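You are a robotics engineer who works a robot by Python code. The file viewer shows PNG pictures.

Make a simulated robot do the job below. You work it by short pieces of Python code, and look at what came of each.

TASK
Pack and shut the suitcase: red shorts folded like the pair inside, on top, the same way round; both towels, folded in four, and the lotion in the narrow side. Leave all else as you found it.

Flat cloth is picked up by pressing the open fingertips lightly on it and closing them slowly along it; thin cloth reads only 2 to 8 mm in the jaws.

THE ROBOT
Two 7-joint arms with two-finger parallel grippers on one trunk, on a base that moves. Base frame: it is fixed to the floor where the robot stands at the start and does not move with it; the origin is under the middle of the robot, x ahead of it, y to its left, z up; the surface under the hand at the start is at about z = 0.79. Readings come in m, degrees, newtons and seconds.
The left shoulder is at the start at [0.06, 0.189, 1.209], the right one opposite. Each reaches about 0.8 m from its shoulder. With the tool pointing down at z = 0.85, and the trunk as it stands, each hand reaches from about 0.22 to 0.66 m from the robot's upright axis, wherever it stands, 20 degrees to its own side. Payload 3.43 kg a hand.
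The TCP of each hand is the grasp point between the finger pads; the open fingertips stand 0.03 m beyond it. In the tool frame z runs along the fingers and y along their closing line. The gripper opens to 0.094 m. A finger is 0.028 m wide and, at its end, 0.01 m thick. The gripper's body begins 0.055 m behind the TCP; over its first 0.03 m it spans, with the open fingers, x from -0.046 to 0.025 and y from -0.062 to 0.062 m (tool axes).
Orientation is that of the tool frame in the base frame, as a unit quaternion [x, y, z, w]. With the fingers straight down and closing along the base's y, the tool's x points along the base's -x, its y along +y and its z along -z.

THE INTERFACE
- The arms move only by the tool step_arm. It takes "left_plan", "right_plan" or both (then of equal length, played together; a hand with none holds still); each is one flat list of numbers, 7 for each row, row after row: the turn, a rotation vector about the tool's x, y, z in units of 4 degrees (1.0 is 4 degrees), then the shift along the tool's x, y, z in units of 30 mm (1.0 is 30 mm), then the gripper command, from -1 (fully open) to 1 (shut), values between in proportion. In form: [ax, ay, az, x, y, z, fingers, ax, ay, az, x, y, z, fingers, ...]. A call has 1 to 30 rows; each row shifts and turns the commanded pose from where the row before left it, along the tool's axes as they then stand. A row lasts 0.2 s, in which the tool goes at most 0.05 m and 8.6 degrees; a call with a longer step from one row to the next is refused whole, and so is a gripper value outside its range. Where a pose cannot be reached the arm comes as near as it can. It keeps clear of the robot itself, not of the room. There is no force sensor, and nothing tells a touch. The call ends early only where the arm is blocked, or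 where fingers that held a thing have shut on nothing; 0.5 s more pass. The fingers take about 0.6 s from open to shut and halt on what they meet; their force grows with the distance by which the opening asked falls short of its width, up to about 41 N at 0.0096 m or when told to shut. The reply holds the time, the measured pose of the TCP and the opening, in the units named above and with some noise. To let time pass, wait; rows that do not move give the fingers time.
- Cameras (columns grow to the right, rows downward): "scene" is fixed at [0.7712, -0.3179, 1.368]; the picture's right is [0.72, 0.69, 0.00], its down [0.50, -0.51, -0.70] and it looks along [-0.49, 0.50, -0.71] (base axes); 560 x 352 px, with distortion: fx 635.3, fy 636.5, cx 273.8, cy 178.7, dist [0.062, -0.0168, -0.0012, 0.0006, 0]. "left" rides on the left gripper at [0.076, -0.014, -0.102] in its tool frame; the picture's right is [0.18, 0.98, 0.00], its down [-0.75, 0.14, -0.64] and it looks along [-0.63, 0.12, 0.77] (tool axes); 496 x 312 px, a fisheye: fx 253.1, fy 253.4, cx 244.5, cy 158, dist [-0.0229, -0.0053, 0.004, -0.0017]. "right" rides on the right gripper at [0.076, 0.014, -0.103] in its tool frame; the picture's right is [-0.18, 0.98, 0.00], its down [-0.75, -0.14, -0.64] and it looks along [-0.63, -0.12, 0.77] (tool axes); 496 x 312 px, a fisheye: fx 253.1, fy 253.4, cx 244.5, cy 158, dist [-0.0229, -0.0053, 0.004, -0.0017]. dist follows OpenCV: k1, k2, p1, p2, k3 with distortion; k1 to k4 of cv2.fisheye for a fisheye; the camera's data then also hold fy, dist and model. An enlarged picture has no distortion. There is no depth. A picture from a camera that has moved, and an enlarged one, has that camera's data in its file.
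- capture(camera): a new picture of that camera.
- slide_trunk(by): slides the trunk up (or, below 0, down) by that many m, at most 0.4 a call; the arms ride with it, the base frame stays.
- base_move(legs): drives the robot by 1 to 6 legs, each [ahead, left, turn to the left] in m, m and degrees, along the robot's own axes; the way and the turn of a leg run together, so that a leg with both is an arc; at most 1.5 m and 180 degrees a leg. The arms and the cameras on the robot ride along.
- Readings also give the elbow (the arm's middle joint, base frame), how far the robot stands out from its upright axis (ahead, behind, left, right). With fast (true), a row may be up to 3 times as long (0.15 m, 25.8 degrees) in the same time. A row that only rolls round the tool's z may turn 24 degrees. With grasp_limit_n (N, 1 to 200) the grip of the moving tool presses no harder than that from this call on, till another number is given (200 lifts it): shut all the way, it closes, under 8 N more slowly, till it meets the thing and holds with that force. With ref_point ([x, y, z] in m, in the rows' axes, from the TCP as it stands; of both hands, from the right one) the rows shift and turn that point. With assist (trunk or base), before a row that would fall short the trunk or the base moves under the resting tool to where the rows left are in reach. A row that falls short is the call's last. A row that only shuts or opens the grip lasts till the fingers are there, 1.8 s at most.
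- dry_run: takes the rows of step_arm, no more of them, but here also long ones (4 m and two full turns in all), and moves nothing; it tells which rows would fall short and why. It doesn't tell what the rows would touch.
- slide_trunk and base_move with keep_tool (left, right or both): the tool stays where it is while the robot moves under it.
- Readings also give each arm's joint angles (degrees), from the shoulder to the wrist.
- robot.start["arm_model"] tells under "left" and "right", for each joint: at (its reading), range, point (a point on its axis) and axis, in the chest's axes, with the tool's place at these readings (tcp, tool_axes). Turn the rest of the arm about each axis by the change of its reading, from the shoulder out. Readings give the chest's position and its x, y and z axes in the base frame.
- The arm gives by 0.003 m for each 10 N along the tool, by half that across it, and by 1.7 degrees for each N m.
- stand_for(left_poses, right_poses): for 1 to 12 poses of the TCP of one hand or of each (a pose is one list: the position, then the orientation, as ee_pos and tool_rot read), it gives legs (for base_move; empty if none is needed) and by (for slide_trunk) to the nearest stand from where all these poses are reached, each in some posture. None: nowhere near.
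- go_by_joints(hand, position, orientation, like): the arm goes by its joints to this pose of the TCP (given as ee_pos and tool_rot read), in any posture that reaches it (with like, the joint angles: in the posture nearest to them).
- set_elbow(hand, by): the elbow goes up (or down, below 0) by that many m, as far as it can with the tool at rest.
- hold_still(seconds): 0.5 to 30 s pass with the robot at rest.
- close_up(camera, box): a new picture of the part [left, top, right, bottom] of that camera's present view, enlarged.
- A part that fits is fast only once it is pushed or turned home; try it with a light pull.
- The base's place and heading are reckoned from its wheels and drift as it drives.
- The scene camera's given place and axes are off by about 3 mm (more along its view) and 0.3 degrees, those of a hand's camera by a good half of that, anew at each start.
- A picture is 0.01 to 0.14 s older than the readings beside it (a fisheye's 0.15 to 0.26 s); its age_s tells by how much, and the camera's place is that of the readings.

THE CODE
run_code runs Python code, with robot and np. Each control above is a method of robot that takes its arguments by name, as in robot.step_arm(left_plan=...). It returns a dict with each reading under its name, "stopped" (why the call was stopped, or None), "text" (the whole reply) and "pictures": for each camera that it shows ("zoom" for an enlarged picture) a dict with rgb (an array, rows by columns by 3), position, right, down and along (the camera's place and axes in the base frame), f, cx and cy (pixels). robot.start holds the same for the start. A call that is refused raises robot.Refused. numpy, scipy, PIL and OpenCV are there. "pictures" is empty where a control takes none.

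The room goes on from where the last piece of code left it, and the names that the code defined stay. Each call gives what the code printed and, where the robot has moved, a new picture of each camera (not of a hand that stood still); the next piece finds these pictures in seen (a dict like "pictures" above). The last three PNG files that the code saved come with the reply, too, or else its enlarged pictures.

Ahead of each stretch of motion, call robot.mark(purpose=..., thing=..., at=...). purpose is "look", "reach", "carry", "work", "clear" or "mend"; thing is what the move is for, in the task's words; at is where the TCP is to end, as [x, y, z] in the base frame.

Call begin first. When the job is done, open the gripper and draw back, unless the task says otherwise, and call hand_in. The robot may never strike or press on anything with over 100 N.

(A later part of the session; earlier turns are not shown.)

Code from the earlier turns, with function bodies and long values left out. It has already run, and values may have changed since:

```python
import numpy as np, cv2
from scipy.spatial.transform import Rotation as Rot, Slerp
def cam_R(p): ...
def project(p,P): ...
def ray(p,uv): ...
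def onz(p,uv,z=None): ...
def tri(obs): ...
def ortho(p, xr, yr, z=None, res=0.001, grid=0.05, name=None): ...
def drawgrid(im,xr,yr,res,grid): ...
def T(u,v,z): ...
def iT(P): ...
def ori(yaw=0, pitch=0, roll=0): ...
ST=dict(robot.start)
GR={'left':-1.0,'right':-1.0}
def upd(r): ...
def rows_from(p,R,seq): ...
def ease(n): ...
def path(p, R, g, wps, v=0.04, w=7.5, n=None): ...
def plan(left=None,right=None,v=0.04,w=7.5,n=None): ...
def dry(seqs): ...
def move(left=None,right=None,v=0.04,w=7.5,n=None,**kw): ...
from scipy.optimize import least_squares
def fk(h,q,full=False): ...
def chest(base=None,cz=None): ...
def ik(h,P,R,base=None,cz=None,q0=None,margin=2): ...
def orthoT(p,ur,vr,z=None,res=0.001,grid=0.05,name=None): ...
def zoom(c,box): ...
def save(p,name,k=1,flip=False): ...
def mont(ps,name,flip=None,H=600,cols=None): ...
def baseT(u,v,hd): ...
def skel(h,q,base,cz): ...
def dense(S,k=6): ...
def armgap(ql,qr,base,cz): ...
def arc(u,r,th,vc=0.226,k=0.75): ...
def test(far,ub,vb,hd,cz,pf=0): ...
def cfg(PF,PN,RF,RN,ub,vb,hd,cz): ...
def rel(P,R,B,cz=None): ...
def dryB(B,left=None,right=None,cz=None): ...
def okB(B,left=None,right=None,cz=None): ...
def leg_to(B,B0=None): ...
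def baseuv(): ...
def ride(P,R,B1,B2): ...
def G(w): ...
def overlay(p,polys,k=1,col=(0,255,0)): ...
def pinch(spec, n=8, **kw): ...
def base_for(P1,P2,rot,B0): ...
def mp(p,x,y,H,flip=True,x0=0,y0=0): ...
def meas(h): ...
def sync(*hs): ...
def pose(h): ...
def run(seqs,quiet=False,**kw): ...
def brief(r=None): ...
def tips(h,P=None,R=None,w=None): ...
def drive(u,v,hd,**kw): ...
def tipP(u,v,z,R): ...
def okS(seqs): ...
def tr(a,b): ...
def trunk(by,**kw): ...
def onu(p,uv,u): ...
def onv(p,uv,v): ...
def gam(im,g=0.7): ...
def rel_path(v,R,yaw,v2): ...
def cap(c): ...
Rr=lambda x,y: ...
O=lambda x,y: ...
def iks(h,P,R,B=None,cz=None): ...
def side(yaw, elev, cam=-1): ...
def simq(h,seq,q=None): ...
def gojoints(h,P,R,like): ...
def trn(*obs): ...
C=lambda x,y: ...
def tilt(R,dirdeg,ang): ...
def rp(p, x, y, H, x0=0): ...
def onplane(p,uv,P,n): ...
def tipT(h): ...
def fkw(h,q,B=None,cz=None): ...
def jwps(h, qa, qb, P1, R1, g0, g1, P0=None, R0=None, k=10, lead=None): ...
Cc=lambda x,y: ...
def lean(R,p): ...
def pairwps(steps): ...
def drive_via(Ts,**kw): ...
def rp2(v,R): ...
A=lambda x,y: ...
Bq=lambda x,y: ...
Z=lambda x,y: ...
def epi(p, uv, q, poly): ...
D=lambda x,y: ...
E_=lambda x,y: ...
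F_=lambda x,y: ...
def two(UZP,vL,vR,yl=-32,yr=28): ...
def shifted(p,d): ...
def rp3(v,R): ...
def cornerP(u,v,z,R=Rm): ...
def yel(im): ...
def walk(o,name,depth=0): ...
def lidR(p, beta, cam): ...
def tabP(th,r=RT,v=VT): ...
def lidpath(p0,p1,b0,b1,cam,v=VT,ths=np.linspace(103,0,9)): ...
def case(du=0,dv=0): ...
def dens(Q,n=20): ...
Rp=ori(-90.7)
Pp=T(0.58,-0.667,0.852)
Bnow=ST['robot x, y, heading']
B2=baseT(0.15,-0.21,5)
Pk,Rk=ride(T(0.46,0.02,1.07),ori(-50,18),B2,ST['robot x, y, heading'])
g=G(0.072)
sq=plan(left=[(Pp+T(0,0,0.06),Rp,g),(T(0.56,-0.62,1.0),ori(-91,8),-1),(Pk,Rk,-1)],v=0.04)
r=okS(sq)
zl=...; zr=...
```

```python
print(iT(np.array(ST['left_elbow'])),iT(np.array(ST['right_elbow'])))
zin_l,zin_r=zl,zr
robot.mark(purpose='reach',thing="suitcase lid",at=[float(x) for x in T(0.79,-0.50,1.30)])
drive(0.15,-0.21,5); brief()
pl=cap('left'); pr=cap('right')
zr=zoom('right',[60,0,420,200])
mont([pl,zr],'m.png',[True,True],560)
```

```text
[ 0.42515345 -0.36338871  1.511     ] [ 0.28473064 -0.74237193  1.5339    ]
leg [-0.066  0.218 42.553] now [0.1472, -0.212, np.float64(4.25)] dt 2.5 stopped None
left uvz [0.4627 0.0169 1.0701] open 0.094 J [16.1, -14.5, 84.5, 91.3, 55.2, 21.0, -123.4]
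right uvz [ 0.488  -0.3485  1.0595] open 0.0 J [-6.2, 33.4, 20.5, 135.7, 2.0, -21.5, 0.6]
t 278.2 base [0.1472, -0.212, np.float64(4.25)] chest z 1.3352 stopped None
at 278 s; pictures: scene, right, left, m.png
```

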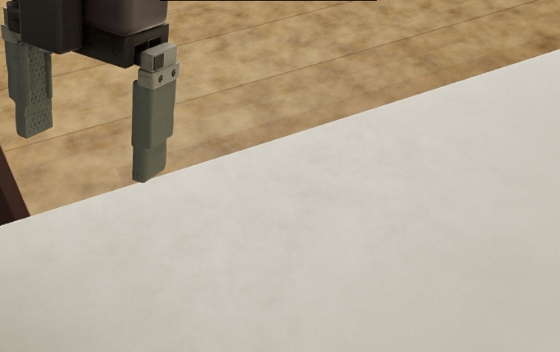

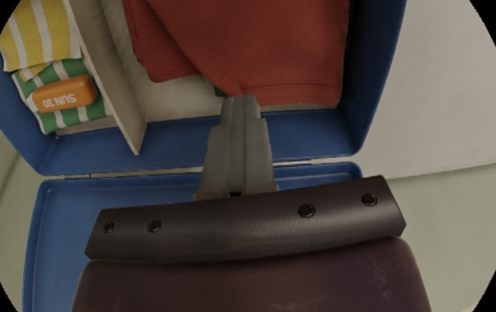

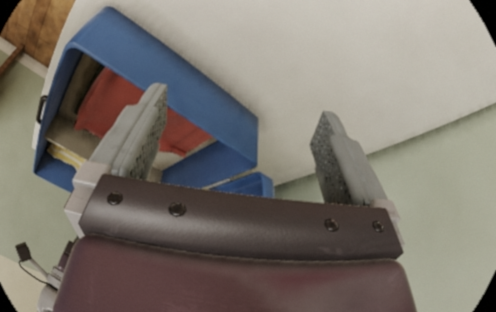

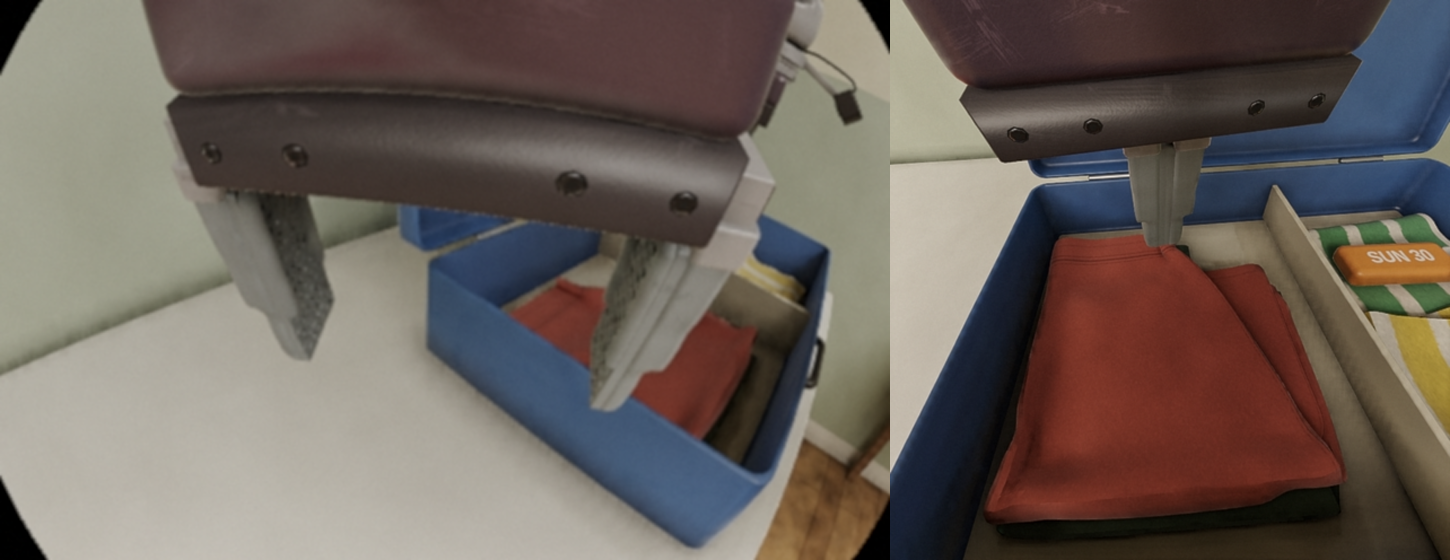

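```python
pR0=pr; pL0=pl
hR1=zoom('right',[290,130,380,190]); hR2=zoom('right',[20,140,130,210]); hL1=zoom('left',[195,140,290,210]); hL2=zoom('left',[20,0,140,190])
mont([hR1,hR2,hL1,hL2],'m.png',[True]*4,620,2)
print([p['rgb'].shape for p in (hR1,hR2,hL1,hL2)])
```

```text
[(496, 496, 3), (496, 496, 3), (496, 496, 3), (496, 496, 3)]
at 278 s; pictures: m.png
```

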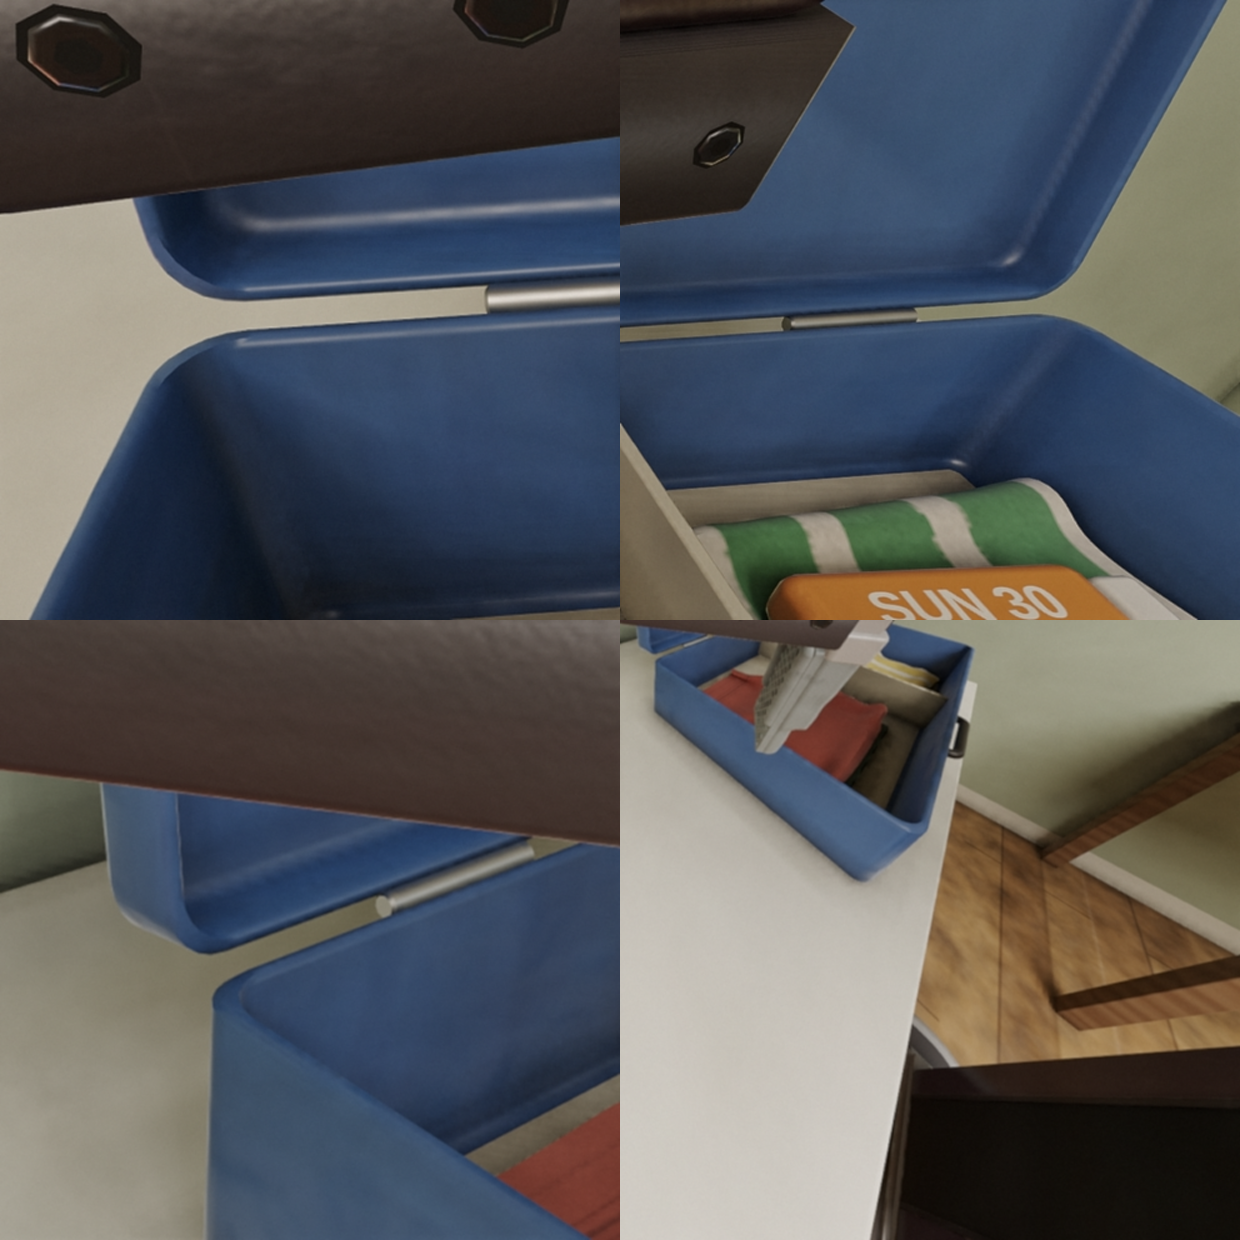

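```python
Hl,e=trn((hR1,mp(hR1,487,299,620)),(hL1,mp(hL1,383,906,620,True,0,620))); print('left pin, left end',Hl,e)
for xy in [(786,323),(917,316)]: print('right pin',iT(onz(hR2,mp(hR2,*xy,620,True,620),Hl[2])).round(4))
print('left pin right end',iT(onz(hL1,mp(hL1,530,848,620,True,0,620),Hl[2])).round(4))
a=orthoT([pL0],(0.26,0.76),(-0.86,-0.12),0.912,0.001); b=orthoT([pR0],(0.26,0.76),(-0.86,-0.12),0.912,0.001)
mont([a,b],'o.png',None,620)
```

```text
left pin, left end [ 0.7118 -0.2443  0.9065] [0.0002, 0.0002]
right pin [ 0.7212 -0.6445  0.9065]
right pin [ 0.7212 -0.7164  0.9065]
left pin right end [ 0.7144 -0.3176  0.9065]
at 278 s; pictures: o.png
```

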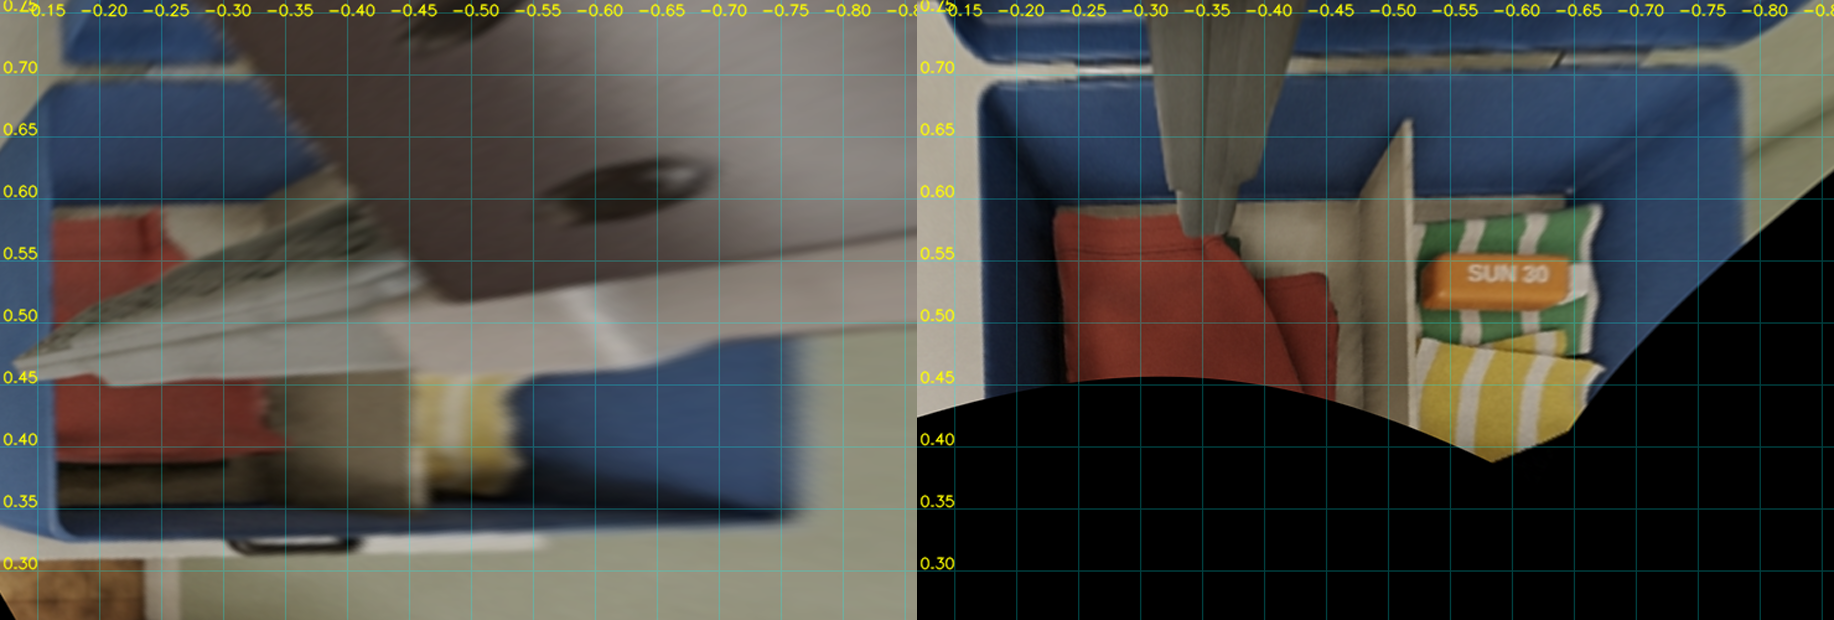

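```python
rd=(T(0.56,-0.53,1.33),lidR(65,10,-1))
sq=plan(right=[rd+(-1,)],v=0.045,w=8)
r=okS(sq); print(len(sq['right']),r)
if r=='OK':
    robot.mark(purpose='reach',thing="tab of the suitcase lid",at=[float(x) for x in T(0.81,-0.48,1.30)])
    run(sq); brief()
    pR1=cap('right'); uv=project(pR1,T(0.81,-0.48,1.29)); print(uv)
    tR1=zoom('right',[uv[0]-45,max(0,uv[1]-45),uv[0]+45,uv[1]+45])
    mont([np.rot90(pR1['rgb']),np.rot90(tR1['rgb'])],'m.png',None,900)
```

```text
14 OK
right err mm [-0.3  1.8  0.9] deg 0.16 uvz [ 0.5597 -0.5282  1.3309] open 0.094
left uvz [0.4616 0.0172 1.0702] open 0.094 J [16.1, -14.0, 82.7, 92.9, 55.5, 20.9, -123.6]
right uvz [ 0.5597 -0.5282  1.3309] open 0.094 J [52.3, -0.6, 13.3, 138.5, -74.8, -53.6, -54.8]
t 282.1 base [0.1472, -0.212, np.float64(4.25)] chest z 1.3315 stopped None
[197.87273772  50.37922431]
at 282 s; pictures: scene, right, m.png
```

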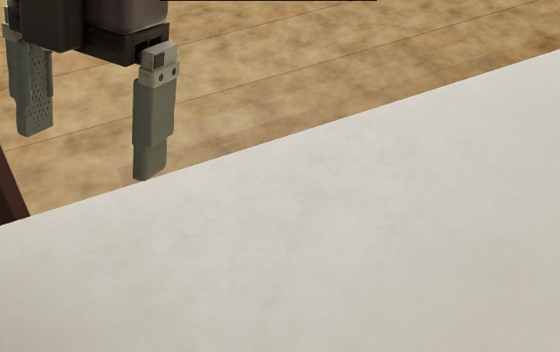

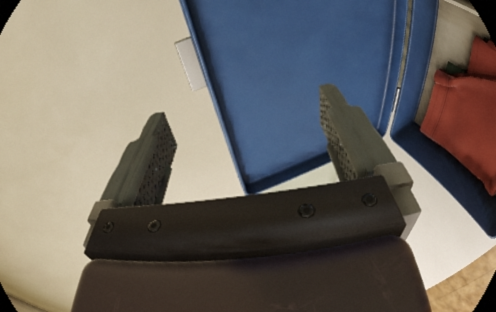

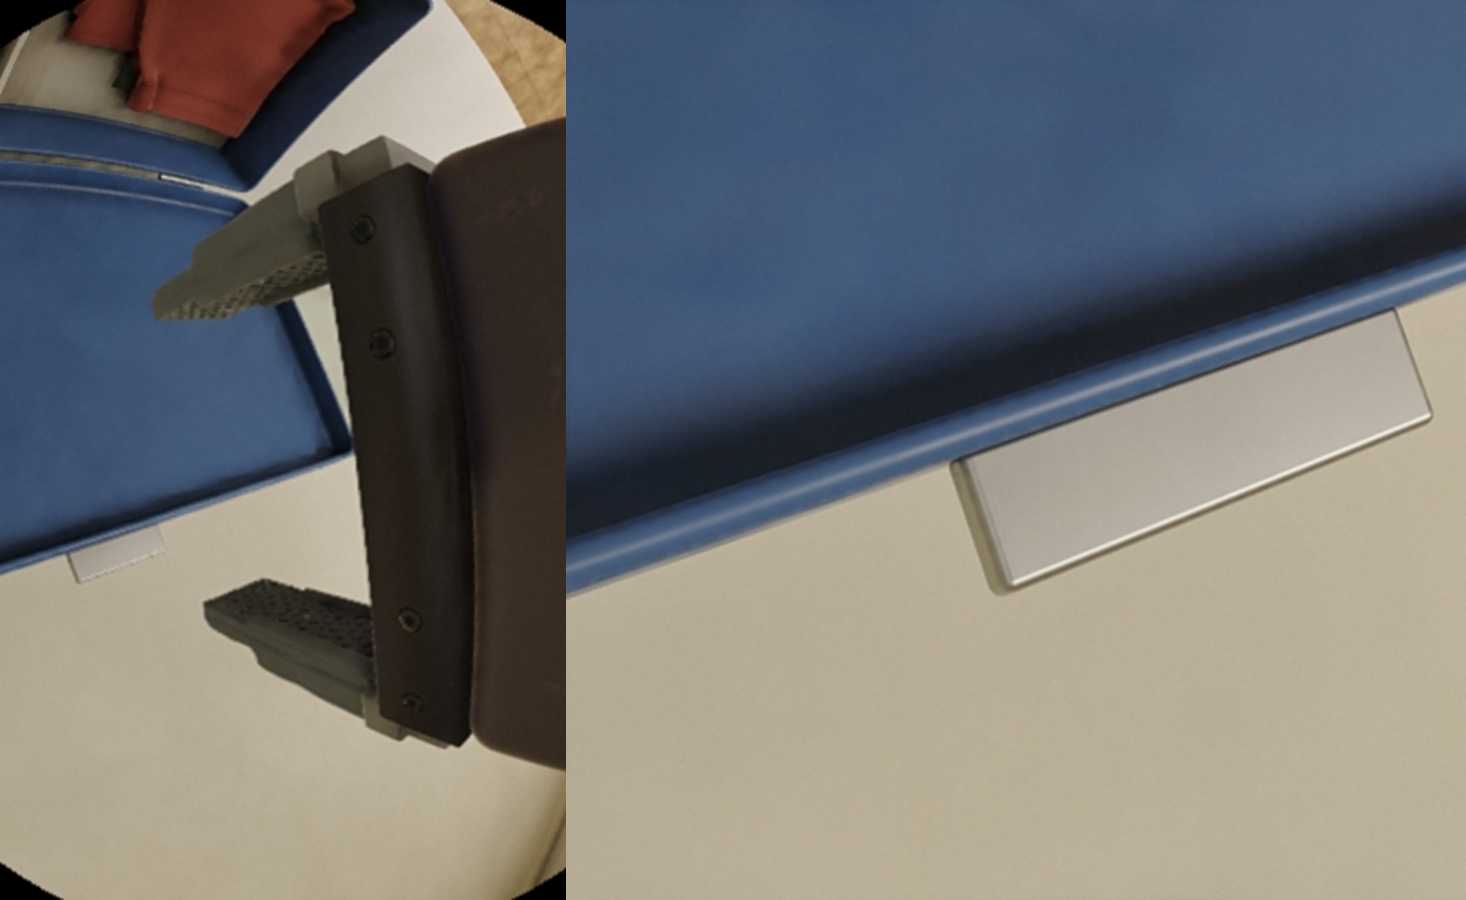

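```python
A0=T(0.7118,-0.2443,0.9065); A1=T(0.7212,-0.7164,0.9065)
eV=(A0-A1)/np.linalg.norm(A0-A1); HC=(A0+A1)/2; eZ=np.array([0,0,1.]); eU=np.cross(eV,eZ)
print(iT(eU),iT(HC))
def er(th): t=np.radians(th); return -np.cos(t)*eU+np.sin(t)*eZ
def en(th): t=np.radians(th); return np.sin(t)*eU+np.cos(t)*eZ
def LP(th,r,s,n=0): return HC+r*er(th)+s*eV+n*en(th)
def lidco(P,th): d=P-HC; return np.array([d@er(th),d@eV,d@en(th)])
def onlid(p,uv,th,n=0):
    d=ray(p,uv)[0]; o=np.array(p['position']); t=((HC+n*en(th)-o)@en(th))/(d@en(th)); return lidco(o+t*d,th)
def unrot(p,x,y,H,x0=0):
    h,w=p['rgb'].shape[:2]; k=w/H; xr=(x-x0+0.5)*k-0.5; yr=(y+0.5)*k-0.5
    return (w-1-yr,xr)
cz_=zoom('right',[215,150,285,215])
for th in (100,102,104,106,108):
    print(th,[onlid(tR1,unrot(tR1,*xy,900,566),th,0.002).round(4).tolist() for xy in [(963,460),(1013,586),(1433,415),(1396,309)]], onlid(pR1,unrot(pR1,352,452,900),th).round(4))
mont([np.rot90(cz_['rgb'],-1)],'m.png',None,600)
```

```text
[0.99980183 0.01990709 0.        ] [ 0.7165  -0.48035  0.9065 ]
100 [[0.398, -0.0315, 0.002], [0.4194, -0.0302, 0.002], [0.4194, 0.0483, 0.002], [0.3981, 0.0481, 0.002]] [ 0.3938  0.3302 -0.    ]
102 [[0.3982, -0.027, 0.002], [0.4206, -0.0254, 0.002], [0.4206, 0.0567, 0.002], [0.3983, 0.056, 0.002]] [ 0.3937  0.3502 -0.    ]
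104 [[0.3989, -0.0225, 0.002], [0.4223, -0.0206, 0.002], [0.4223, 0.0652, 0.002], [0.399, 0.064, 0.002]] [ 0.3942  0.3703 -0.    ]
106 [[0.4001, -0.018, 0.002], [0.4246, -0.0157, 0.002], [0.4245, 0.0737, 0.002], [0.4001, 0.072, 0.002]] [0.3951 0.3904 0.    ]
108 [[0.4017, -0.0135, 0.002], [0.4274, -0.0108, 0.002], [0.4273, 0.0823, 0.002], [0.4018, 0.08, 0.002]] [0.3965 0.4107 0.    ]
at 282 s; pictures: m.png
```

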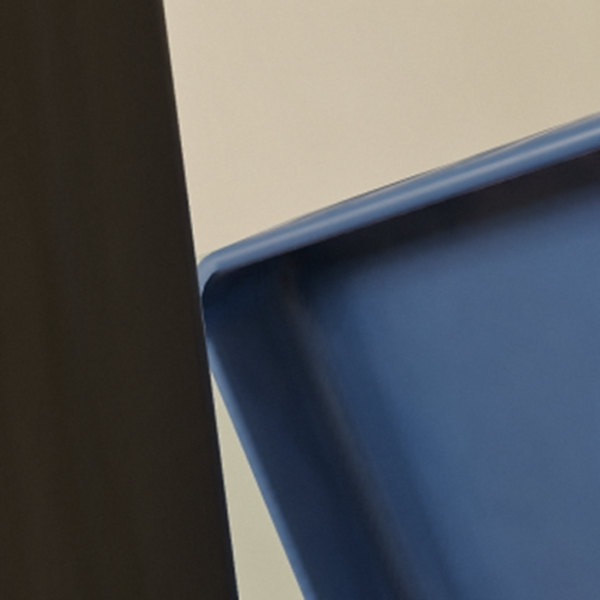

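```python
hR3=zoom('right',[365,70,435,150]); hR4=zoom('right',[420,150,496,260])
def rp(p): return np.rot90(p['rgb'],-1)
def unr(p,x,y,H,x0=0,y0=0):
    h,w=p['rgb'].shape[:2]; k=w/H; xr=(x-x0+0.5)*k-0.5; yr=(y-y0+0.5)*k-0.5
    return (yr,h-1-xr)
hL3=zoom('left',[40,0,130,70])
mont([rp(hR3),rp(hR4),hL3['rgb'][::-1,::-1]],'m.png',None,620)
```

```text
at 282 s; pictures: m.png
```

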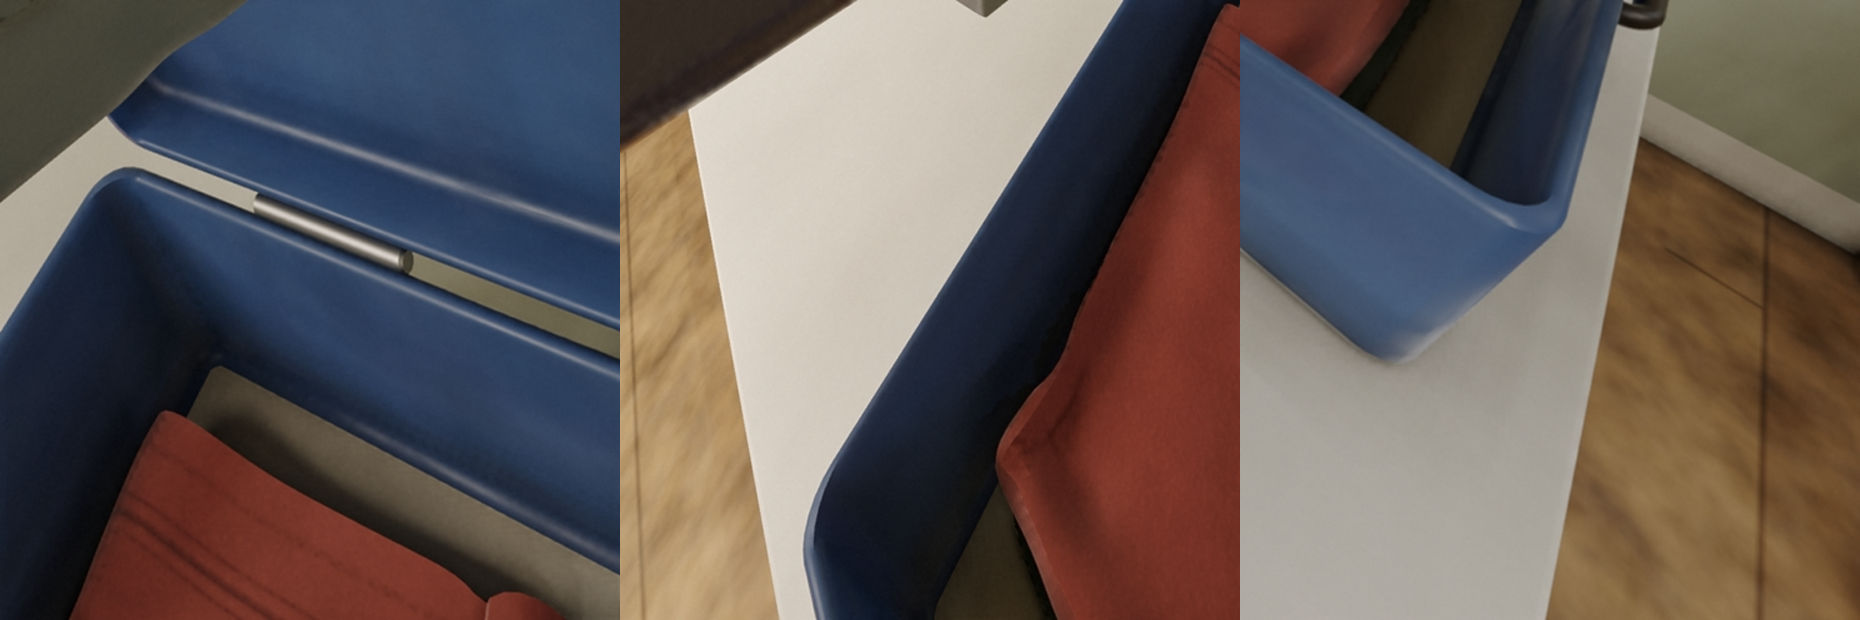

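```python
o1=(hR1,mp(hR1,487,299,620)); o2=(hL1,mp(hL1,383,906,620,True,0,620)); o3=(hR3,unr(hR3,258,203,620))
print(trn(o1,o2,o3),trn(o1,o3),trn(o2,o3))
print('pin right end',trn((hL1,mp(hL1,530,848,620,True,0,620)),(hR3,unr(hR3,407,262,620))))
print('front-left corner',trn((hL3,mp(hL3,1545,226,620,True,1240)),(hR4,unr(hR4,809,520,620,620))))
for z in(0.905,0.91):
    print(z,'front wall outer',[iT(onz(hL3,mp(hL3,*xy,620,True,1240),z)).round(4) for xy in[(1566,208),(1617,5)]],iT(onz(hR4,unr(hR4,815,615,620,620),z)).round(4),'left',[iT(onz(hR4,unr(hR4,*xy,620,620),z)).round(4) for xy in [(835,455),(1115,5)]])
```

```text
(array([ 0.7113, -0.2423,  0.9091]), [0.0029, 0.0021, 0.0045]) (array([ 0.7118, -0.2424,  0.9102]), [0.0036, 0.0036]) (array([ 0.711 , -0.2405,  0.9104]), [0.003, 0.003])
pin right end (array([ 0.7118, -0.3108,  0.9118]), [0.0029, 0.0029])
front-left corner (array([ 0.3256, -0.1729,  0.9064]), [0.0008, 0.0008])
0.905 front wall outer [array([ 0.321 , -0.1883,  0.905 ]), array([ 0.3249, -0.3277,  0.905 ])] [ 0.3211 -0.2061  0.905 ] left [array([ 0.3427, -0.1624,  0.905 ]), array([ 0.5879, -0.1502,  0.905 ])]
0.91 front wall outer [array([ 0.3223, -0.1825,  0.91  ]), array([ 0.3261, -0.319 ,  0.91  ])] [ 0.3228 -0.2107  0.91  ] left [array([ 0.3442, -0.1675,  0.91  ]), array([ 0.5867, -0.1554,  0.91  ])]
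at 282 s; pictures: none, as the robot has not moved
```

```python
HC=T(0.7163,-0.48,0.908)
RW,RTIP,NF,NB=0.390,0.412,0.002,0.008
def cage(th,al,be,w,gap=0.007,s=-0.008,dr=0,dn=0,play=0.007):
    a=np.radians(al); b=np.radians(be); R_,N_=er(th),en(th)
    d=-np.cos(a)*R_+np.sin(a)*N_; c=np.sin(a)*R_+np.cos(a)*N_
    z=np.cos(b)*d+np.sin(b)*eV; x=-(np.cos(b)*eV-np.sin(b)*d); R=Rot.from_matrix(np.c_[x,np.cross(z,x),z])
    c2=np.array([np.sin(a),np.cos(a)]); d2=np.array([-np.cos(a),np.sin(a)])
    hi=max(c2@[RTIP,NB],c2@[RW+gap,NB]); lo=min(c2@[RW,0.0],c2@[RTIP,NF]) if al>8 else min(c2@[RW+gap,NF],c2@[RTIP,NF])
    mid=(hi+lo)/2; wmin=hi-lo
    far=mid+(wmin+play)/2+(0.01 if al<0 else 0)
    t=(RW+gap-far*c2[0])/d2[0]
    q=mid*c2+t*d2
    Q=HC+(q[0]+dr)*R_+(q[1]+dn)*N_+s*eV
    w=max(0.013,wmin+play) if w is None else w
    return Q-R.apply([0.014,0,0.03]),R,G(w)
TH0=99
def sched(th,a0=30,b0=25,b1=40,a1=0): return np.interp(th,[0,55,TH0],[a1,0,a0]),np.interp(th,[0,TH0],[b1,b0])
for kw in [dict(),dict(a0=25),dict(a0=20),dict(b0=30,b1=40),dict(b0=20,b1=35),dict(b0=20,b1=30),dict(a1=-8),dict(b1=45)]:
    P0,R0,_=cage(TH0,*sched(TH0,**kw),0.05)
    pre=P0+0.05*er(TH0)-0.02*en(TH0)
    s=path(*pose('right'),-1,[(pre,R0,G(0.05))],v=0.06,w=14)+[(P0,R0,0)]+[cage(th,*sched(th,**kw),None) for th in np.linspace(TH0,0,19)]
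    print(kw,len(s),okS({'right':s}))
print(iT(P0),iT(s[-1][0]))
```

```text
{} 25 OK
{'a0': 25} 25 OK
{'a0': 20} 26 OK
{'b0': 30, 'b1': 40} 25 OK
{'b0': 20, 'b1': 35} 25 OK
{'b0': 20, 'b1': 30} 25 OK
{'a1': -8} 25 OK
{'b1': 45} 25 OK
[ 0.77549835 -0.48681312  1.32331409] [ 0.28865662 -0.50783236  0.913     ]
at 282 s; pictures: scene
```

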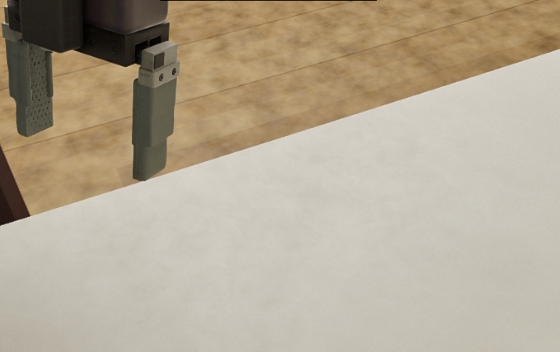

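```python
def full(kw,v=0.06,w=14,n=19):
    P0,R0,_=cage(TH0,*sched(TH0,**kw),0.05)
    pre=P0+0.045*er(TH0)-0.02*en(TH0)
    return path(*pose('right'),-1,[(pre,R0,G(0.05))],v=v,w=w)+[(P0,R0,0)]+[cage(th,*sched(th,**kw),None) for th in np.linspace(TH0,0,n)]
for kw in [dict(a0=15,b0=25,b1=35),dict(a0=10,b0=30,b1=35),dict(a0=0,b0=30,b1=35),dict(a0=20,b0=25,b1=35),dict(a0=20,b0=20,b1=30),dict(a0=20,b0=15,b1=20)]:
    print(kw,okS({'right':full(kw)}))
for q in simq('right',full(dict(a0=22,b0=25,b1=35))): print(q)
```

```text
{'a0': 15, 'b0': 25, 'b1': 35} n=26 r:6 the arm is stretched 0.005
{'a0': 10, 'b0': 30, 'b1': 35} n=27 r:7, 8, 9 the arm is stretched 0.015
{'a0': 0, 'b0': 30, 'b1': 35} n=27 r:6, 7, 8, 9, 10 the arm is stretched 0.018
{'a0': 20, 'b0': 25, 'b1': 35} OK
{'a0': 20, 'b0': 20, 'b1': 30} OK
{'a0': 20, 'b0': 15, 'b1': 20} n=26 r:25, 26 joint 1 at its end (1 is at the sh 0.011
[47.0, 2.0, 10.0, 135.0, -78.0, -48.0, -46.0, 0.0]
[39.0, 8.0, 2.0, 125.0, -99.0, -39.0, -15.0, 0.0]
[33.0, 18.0, -3.0, 110.0, -125.0, -43.0, 18.0, 0.0]
[28.0, 30.0, -8.0, 91.0, -142.0, -56.0, 43.0, 0.0]
[25.0, 47.0, -13.0, 63.0, -151.0, -77.0, 60.0, 0.0]
[24.0, 58.0, -15.0, 45.0, -152.0, -90.0, 67.0, 0.0]
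[23.0, 59.0, -12.0, 48.0, -152.0, -83.0, 64.0, 0.0]
[23.0, 59.0, -12.0, 48.0, -152.0, -83.0, 64.0, 0.0]
[25.0, 45.0, -8.0, 69.0, -149.0, -73.0, 55.0, 0.0]
[28.0, 35.0, -5.0, 83.0, -145.0, -66.0, 47.0, 0.0]
[31.0, 26.0, -2.0, 95.0, -141.0, -61.0, 38.0, 0.0]
[34.0, 19.0, 1.0, 105.0, -137.0, -58.0, 28.0, 0.0]
[39.0, 13.0, 4.0, 114.0, -133.0, -56.0, 18.0, 0.0]
[44.0, 8.0, 7.0, 121.0, -128.0, -55.0, 6.0, 0.0]
[50.0, 5.0, 11.0, 128.0, -125.0, -55.0, -6.0, 0.0]
[57.0, 3.0, 16.0, 132.0, -122.0, -55.0, -19.0, 0.0]
[66.0, 4.0, 22.0, 135.0, -119.0, -56.0, -37.0, 0.0]
[76.0, 7.0, 30.0, 134.0, -118.0, -57.0, -54.0, 0.0]
[86.0, 14.0, 37.0, 130.0, -120.0, -57.0, -69.0, 0.0]
[95.0, 23.0, 42.0, 124.0, -125.0, -57.0, -79.0, 0.0]
[103.0, 33.0, 45.0, 115.0, -130.0, -57.0, -86.0, 0.0]
[109.0, 45.0, 46.0, 106.0, -135.0, -59.0, -90.0, 0.0]
[113.0, 57.0, 45.0, 96.0, -140.0, -62.0, -92.0, 0.0]
[116.0, 69.0, 42.0, 85.0, -144.0, -67.0, -93.0, 0.0]
[117.0, 83.0, 38.0, 73.0, -147.0, -73.0, -94.0, 0.0]
[118.0, 97.0, 32.0, 61.0, -149.0, -81.0, -95.0, 0.0]
at 282 s; pictures: scene
```

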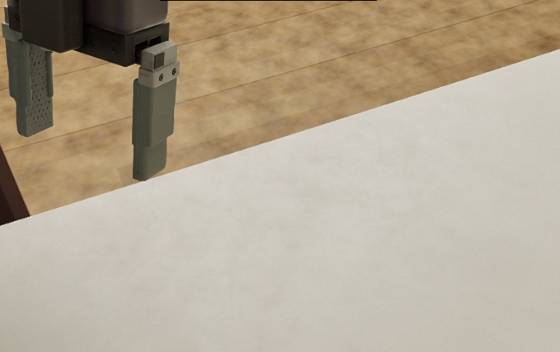

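```python
KW=dict(a0=24,b0=25,b1=36)
P0,R0,_=cage(TH0,*sched(TH0,**KW),0.05)
pre=P0+0.042*er(TH0)-0.018*en(TH0)
sq=plan(right=[(pre,R0,G(0.06))],v=0.04,w=7.5)
r=okS(sq); print(r)
def tabbox(th,n=NF): return [LP(th,RW,-0.039,n),LP(th,RTIP,-0.039,n),LP(th,RTIP,0.039,n),LP(th,RW,0.039,n)]
if r=='OK':
    robot.mark(purpose='reach',thing="tab of the suitcase lid",at=[float(x) for x in P0])
    run(sq); brief()
    pR2=cap('right'); tR2=zoom('right',[160,0,320,160])
    mont([np.rot90(pR2['rgb'],-1),np.rot90(overlay(tR2,[tabbox(TH0)],k=2),-1)],'m.png',None,950)
```

```text
OK
right err mm [-0.4  1.5  0.6] deg 0.34 uvz [ 0.7654 -0.4855  1.3711] open 0.0612
left uvz [0.4612 0.0174 1.0704] open 0.094 J [16.1, -14.4, 82.9, 93.0, 55.6, 20.9, -123.8]
right uvz [ 0.7654 -0.4855  1.3711] open 0.0612 J [24.1, 54.1, -15.8, 53.8, -151.6, -84.2, 63.8]
t 284.5 base [0.1472, -0.212, np.float64(4.25)] chest z 1.3314 stopped None
at 284 s; pictures: scene, right, m.png
```

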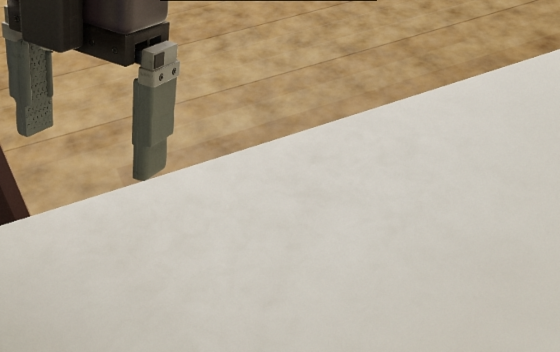

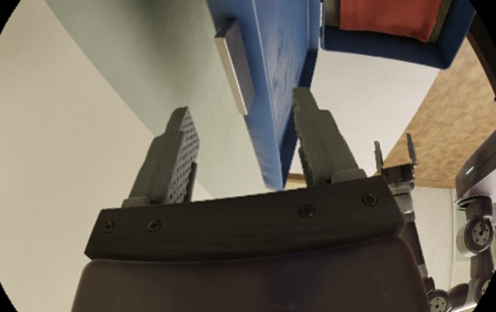

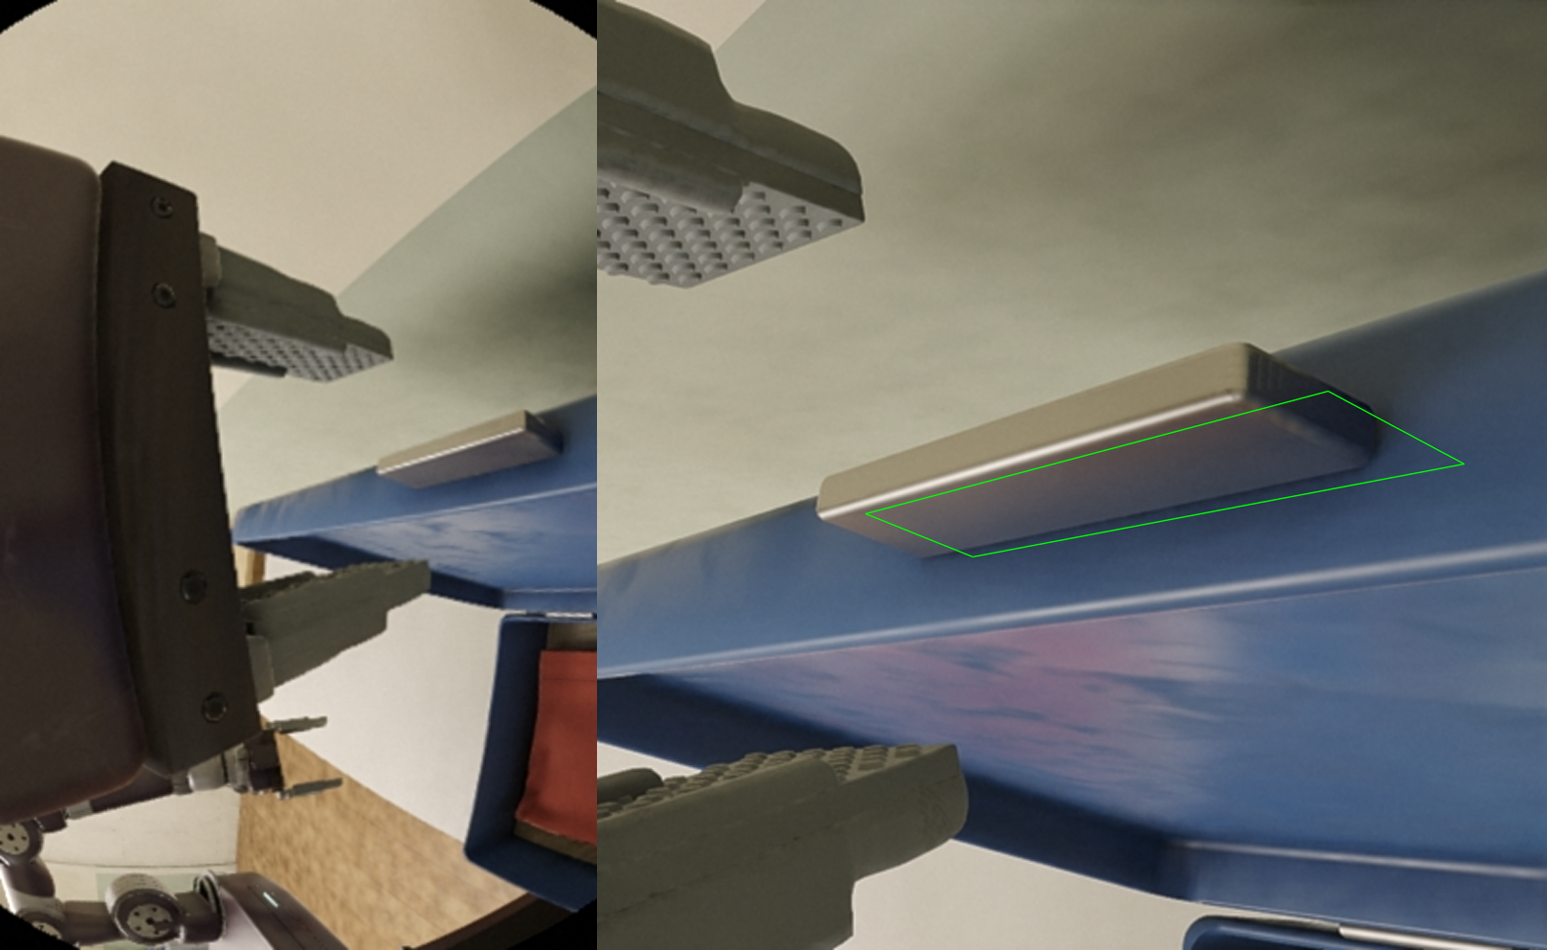

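```python
a=lambda x,y:(tR2,unr(tR2,x,y,950,597)); b=lambda x,y:(tR1,unrot(tR1,x,y,900,566))
TR,e=tri([a(1243,402),b(1013,586)]); print(iT(TR).round(4),e,lidco(TR,TH0).round(4))
TL,e=tri([a(818,519),b(1433,416)]); print(iT(TL).round(4),e,lidco(TL,TH0).round(4))
print('width',np.linalg.norm(TL-TR))
def ons(ob,s,th=TH0):
    p,uv=ob; d=ray(p,uv)[0]; o=np.array(p['position']); t=(s-(o-HC)@eV)/(d@eV); return lidco(o+t*d,th).round(4)
def onr(ob,r,th=TH0):
    p,uv=ob; d=ray(p,uv)[0]; o=np.array(p['position']); t=(r-(o-HC)@er(th))/(d@er(th)); return lidco(o+t*d,th).round(4)
sR=lidco(TR,TH0)[1]; sL=lidco(TL,TH0)[1]
print('right end: tip front',ons(a(1243,402),sR),'tip back',ons(a(1247,343),sR),'root front',ons(a(1372,467),sR),'root back',ons(a(1372,405),sR))
print('left end: tip front',ons(a(818,519),sL),'tip back',ons(a(821,478),sL),'root',ons(a(922,558),sL))
rw=ons(a(1372,467),sR)[0]
print('rim edge',[onr(a(*xy),rw-0.002) for xy in[(1540,566),(1000,626),(700,668)]])
print('outer edge',[onr(a(*xy),rw-0.003) for xy in[(1540,272),(1290,350),(700,535)]])
print('camera',lidco(np.array(tR2['position']),TH0))
```

```text
[ 0.7822 -0.5125  1.3204] [0.0, 0.0] [ 0.4175 -0.0338 -0.    ]
[ 0.7804 -0.4363  1.3208] [0.0004, 0.0004] [ 4.179e-01  4.240e-02 -4.000e-04]
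width 0.07615688772342584
right end: tip front [ 4.175e-01 -3.380e-02 -1.000e-04] tip back [ 0.4178 -0.0338  0.0067] root front [ 0.3972 -0.0338  0.    ] root back [ 0.3978 -0.0338  0.0073]
left end: tip front [ 0.4183  0.0424 -0.0006] tip back [0.4192 0.0424 0.0061] root [ 3.973e-01  4.240e-02 -3.000e-04]
rim edge [array([ 0.3952, -0.0497, -0.0129]), array([ 0.3952,  0.0238, -0.0129]), array([ 0.3952,  0.1153, -0.0149])]
outer edge [array([ 0.3942, -0.0486,  0.0201]), array([ 0.3942, -0.0201,  0.0199]), array([0.3942, 0.1317, 0.0186])]
camera [ 0.5167321  -0.11817686 -0.06155759]
at 284 s; pictures: none, as the robot has not moved
```

```python
TH0=97.1; RW,RTIP,NF,NB=0.397,0.418,0.013,0.020
def cage2(th,dr=0,dn=0,gap=0.007,s=-0.006,w=None,al=None):
    al=max(0,th-75) if al is None else al; be=np.interp(th,[0,TH0],[36,25])
    w=np.interp(th,[80,90],[0.014,0.04]) if w is None else w
    a=np.radians(al); b=np.radians(be); R_,N_=er(th),en(th)
    d=-np.cos(a)*R_+np.sin(a)*N_
    z=np.cos(b)*d+np.sin(b)*eV; x=-(np.cos(b)*eV-np.sin(b)*d); R=Rot.from_matrix(np.c_[x,np.cross(z,x),z])
    c2=np.array([np.sin(a),np.cos(a)]); d2=np.array([-np.cos(a),np.sin(a)])
    far=max(c2@[RTIP,NB],c2@[RW+gap,NB])+0.0035
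    t=(RW+gap-far*c2[0])/d2[0]; q=(far-w/2)*c2+t*d2
    Q=HC+(q[0]+dr)*R_+(q[1]+dn)*N_+s*eV
    return Q-R.apply([0.014,0,0.03]),R,G(w)
for th in [97.1,93,90,87,84,81,78,70]:
    P,R,g=cage2(th); w=np.interp(th,[80,90],[0.014,0.04])
    pts=[lidco(P+R.apply([0.014,y,0.03]),th)[[0,2]].round(4).tolist() for y in(-w/2-0.01,-w/2,w/2,w/2+0.01)]
    print(th,round(w,3),pts)
P0,R0,g0=cage2(TH0,dn=0.003)
DR=lambda th: np.interp(th,[0,TH0],[-0.004,0])
ths=[95,92.5,90,87.5,85,82,79,75.5,72,68.5,65.5,63,62]
s1=path(*pose('right'),GR['right'],[(P0+0.012*er(TH0),R0,g0),(P0,R0,g0)],v=0.013)
s2=[cage2(th,DR(th)) for th in ths]
print(len(s1),okS({'right':s1+s2}),okS({'right':s1+[cage2(th,DR(th)) for th in np.linspace(95,-0.5,22)]}))
```

```text
97.1 0.04 [[0.4078, 0.0387], [0.404, 0.0295], [0.389, -0.0076], [0.3852, -0.0169]]
93 0.04 [[0.4071, 0.0377], [0.404, 0.0282], [0.3916, -0.0098], [0.3885, -0.0193]]
90 0.04 [[0.4066, 0.037], [0.404, 0.0274], [0.3936, -0.0113], [0.3911, -0.0209]]
87 0.032 [[0.4061, 0.0363], [0.404, 0.0266], [0.3973, -0.0049], [0.3952, -0.0147]]
84 0.024 [[0.4056, 0.0356], [0.404, 0.0258], [0.4002, 0.0017], [0.3986, -0.0082]]
81 0.017 [[0.405, 0.0349], [0.404, 0.025], [0.4023, 0.0085], [0.4012, -0.0015]]
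78 0.014 [[0.4045, 0.0342], [0.404, 0.0242], [0.4033, 0.0103], [0.4027, 0.0003]]
70 0.014 [[0.404, 0.0335], [0.404, 0.0235], [0.404, 0.0095], [0.404, -0.0005]]
5 OK OK
at 284 s; pictures: scene
```

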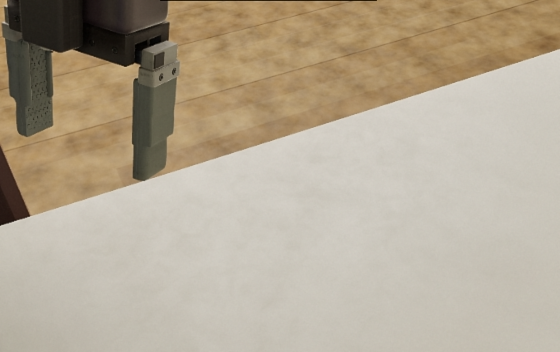

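```python
P0,R0,g0=cage2(TH0,dn=0.002)
s1=path(*pose('right'),GR['right'],[(P0+0.012*er(TH0),R0,g0),(P0,R0,g0)],v=0.013)
run({'right':s1})
pR3=cap('right'); tR3=zoom('right',[160,10,320,170])
def tabbox(th,n=None): 
    n=NF if n is None else n
    return [LP(th,RW,-0.034,n),LP(th,RTIP,-0.034,n),LP(th,RTIP,0.042,n),LP(th,RW,0.042,n)]
mont([np.rot90(overlay(tR3,[tabbox(TH0)],k=2),-1)],'m.png',None,900)
```

```text
right err mm [-0.8  2.   1.3] deg 0.27 uvz [ 0.7689 -0.4829  1.3331] open 0.0392
at 287 s; pictures: scene, right, m.png
```

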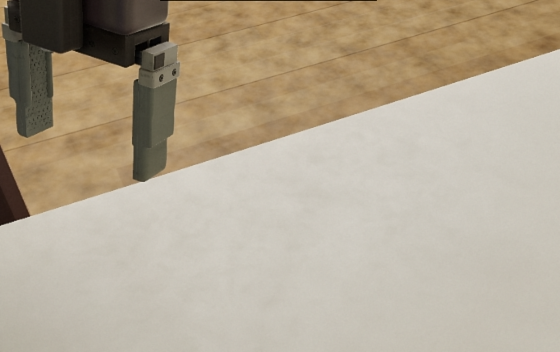

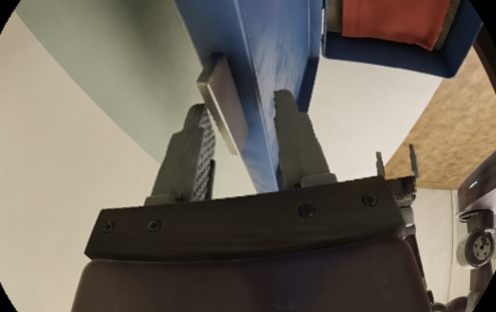

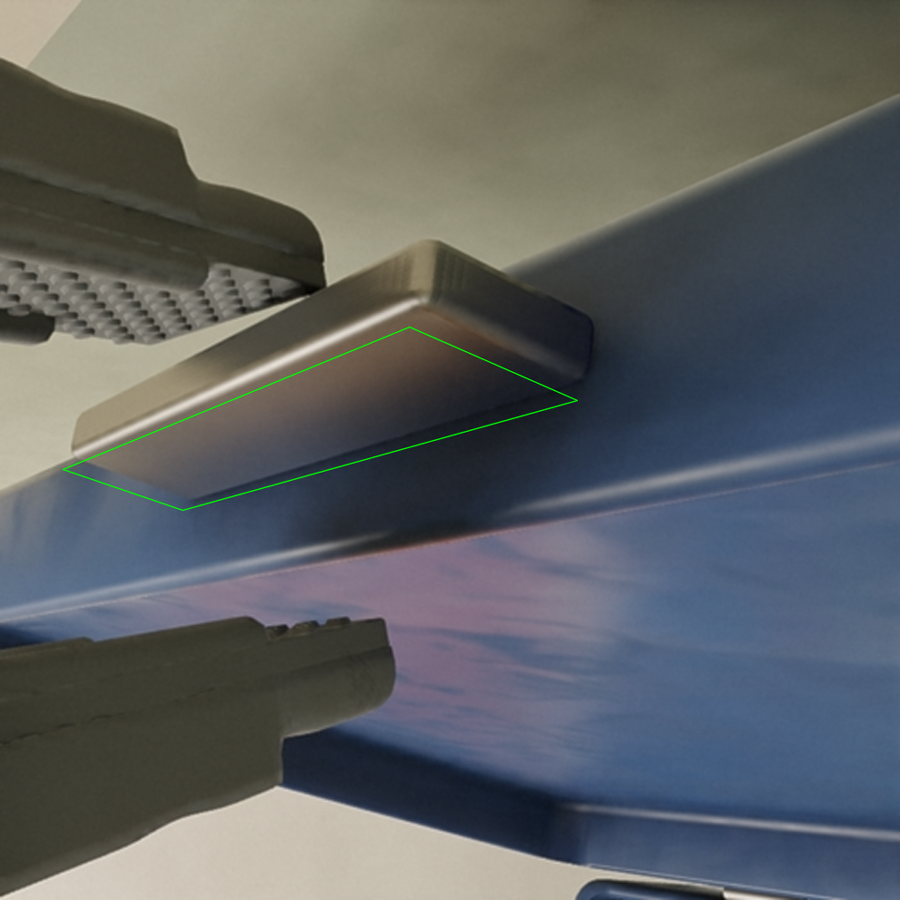

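```python
def tabfit(p,obs,th):
    # obs: pixels of the tab's front face: tip right, tip left, root right; fit shift in (r,s,n)
    M=[(RTIP,-0.034),(RTIP,0.0422),(RW,-0.034)]
    def f(x): return np.concatenate([project(p,LP(th,r+x[0],s+x[1],NF+x[2]))-np.array(o) for (r,s),o in zip(M,obs)])
    s_=least_squares(f,[0,0,0],x_scale=0.001); return s_.x.round(4),np.abs(s_.fun).max().round(1)
print(tabfit(tR3,[unr(tR3,424,304,900),unr(tR3,72,457,900),unr(tR3,590,380,900)],TH0))
Pm,Rm_=meas('right'); w=ST['right_opening']
def ony(p,uv,y):
    d=Rm_.inv().apply(ray(p,uv)[0]); o=Rm_.inv().apply(np.array(p['position'])-Pm); return o+d*(y-o[1])/d[1]
for xy,y in[((326,288),-w/2),((150,344),-w/2),((384,620),w/2)]:
    q=ony(tR3,unr(tR3,*xy,900),y); print(q.round(4),lidco(Pm+Rm_.apply(q),TH0).round(4))
mont([np.rot90(overlay(tR3,tips('right'),k=2),-1)],'m.png',None,700)
```

```text
(array([-0.0008, -0.0007,  0.0023]), np.float64(0.5))
[ 0.0167 -0.0196  0.0202] [ 0.4122 -0.0106  0.0273]
[-0.0083 -0.0196  0.0202] [0.4219 0.0121 0.0233]
[0.0031 0.0196 0.0491] [ 0.3784  0.0138 -0.0013]
at 287 s; pictures: m.png
```

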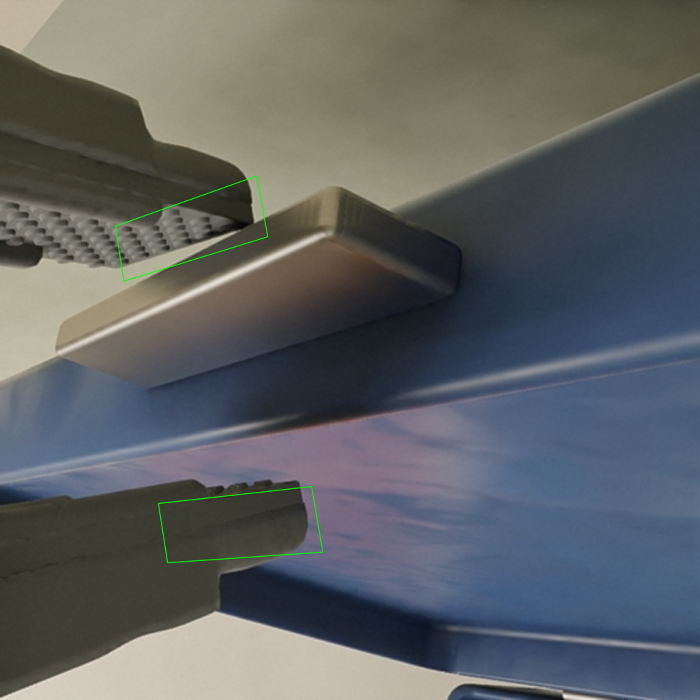

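```python
DR=lambda th: np.interp(th,[0,TH0],[-0.005,-0.0025])
robot.mark(purpose='work',thing="suitcase lid",at=[float(x) for x in cage2(0,DR(0))[0]])
ths=[96.5,95,92.5,90,87.5,85,82,79,75.5,72,68.5,65.5,63,62]
s2=[cage2(th,DR(th)) for th in ths]
run({'right':s2}); brief()
tR4=zoom('right',[160,10,320,170]); pR4=cap('right')
mont([np.rot90(pR4['rgb'],-1),np.rot90(overlay(tR4,[tabbox(62)],k=2),-1)],'m.png',None,900)
```

```text
right err mm [-1.4  1.   0.6] deg 0.3 uvz [ 0.5261 -0.491   1.2992] open 0.0142
left uvz [0.4615 0.0173 1.0703] open 0.094 J [16.1, -14.0, 82.7, 92.9, 55.5, 20.9, -123.6]
right uvz [ 0.5261 -0.491   1.2992] open 0.0142 J [46.1, 7.8, 4.4, 125.9, -130.5, -56.1, 5.8]
t 290.6 base [0.1472, -0.212, np.float64(4.25)] chest z 1.3312 stopped None
at 291 s; pictures: scene, right, m.png
```

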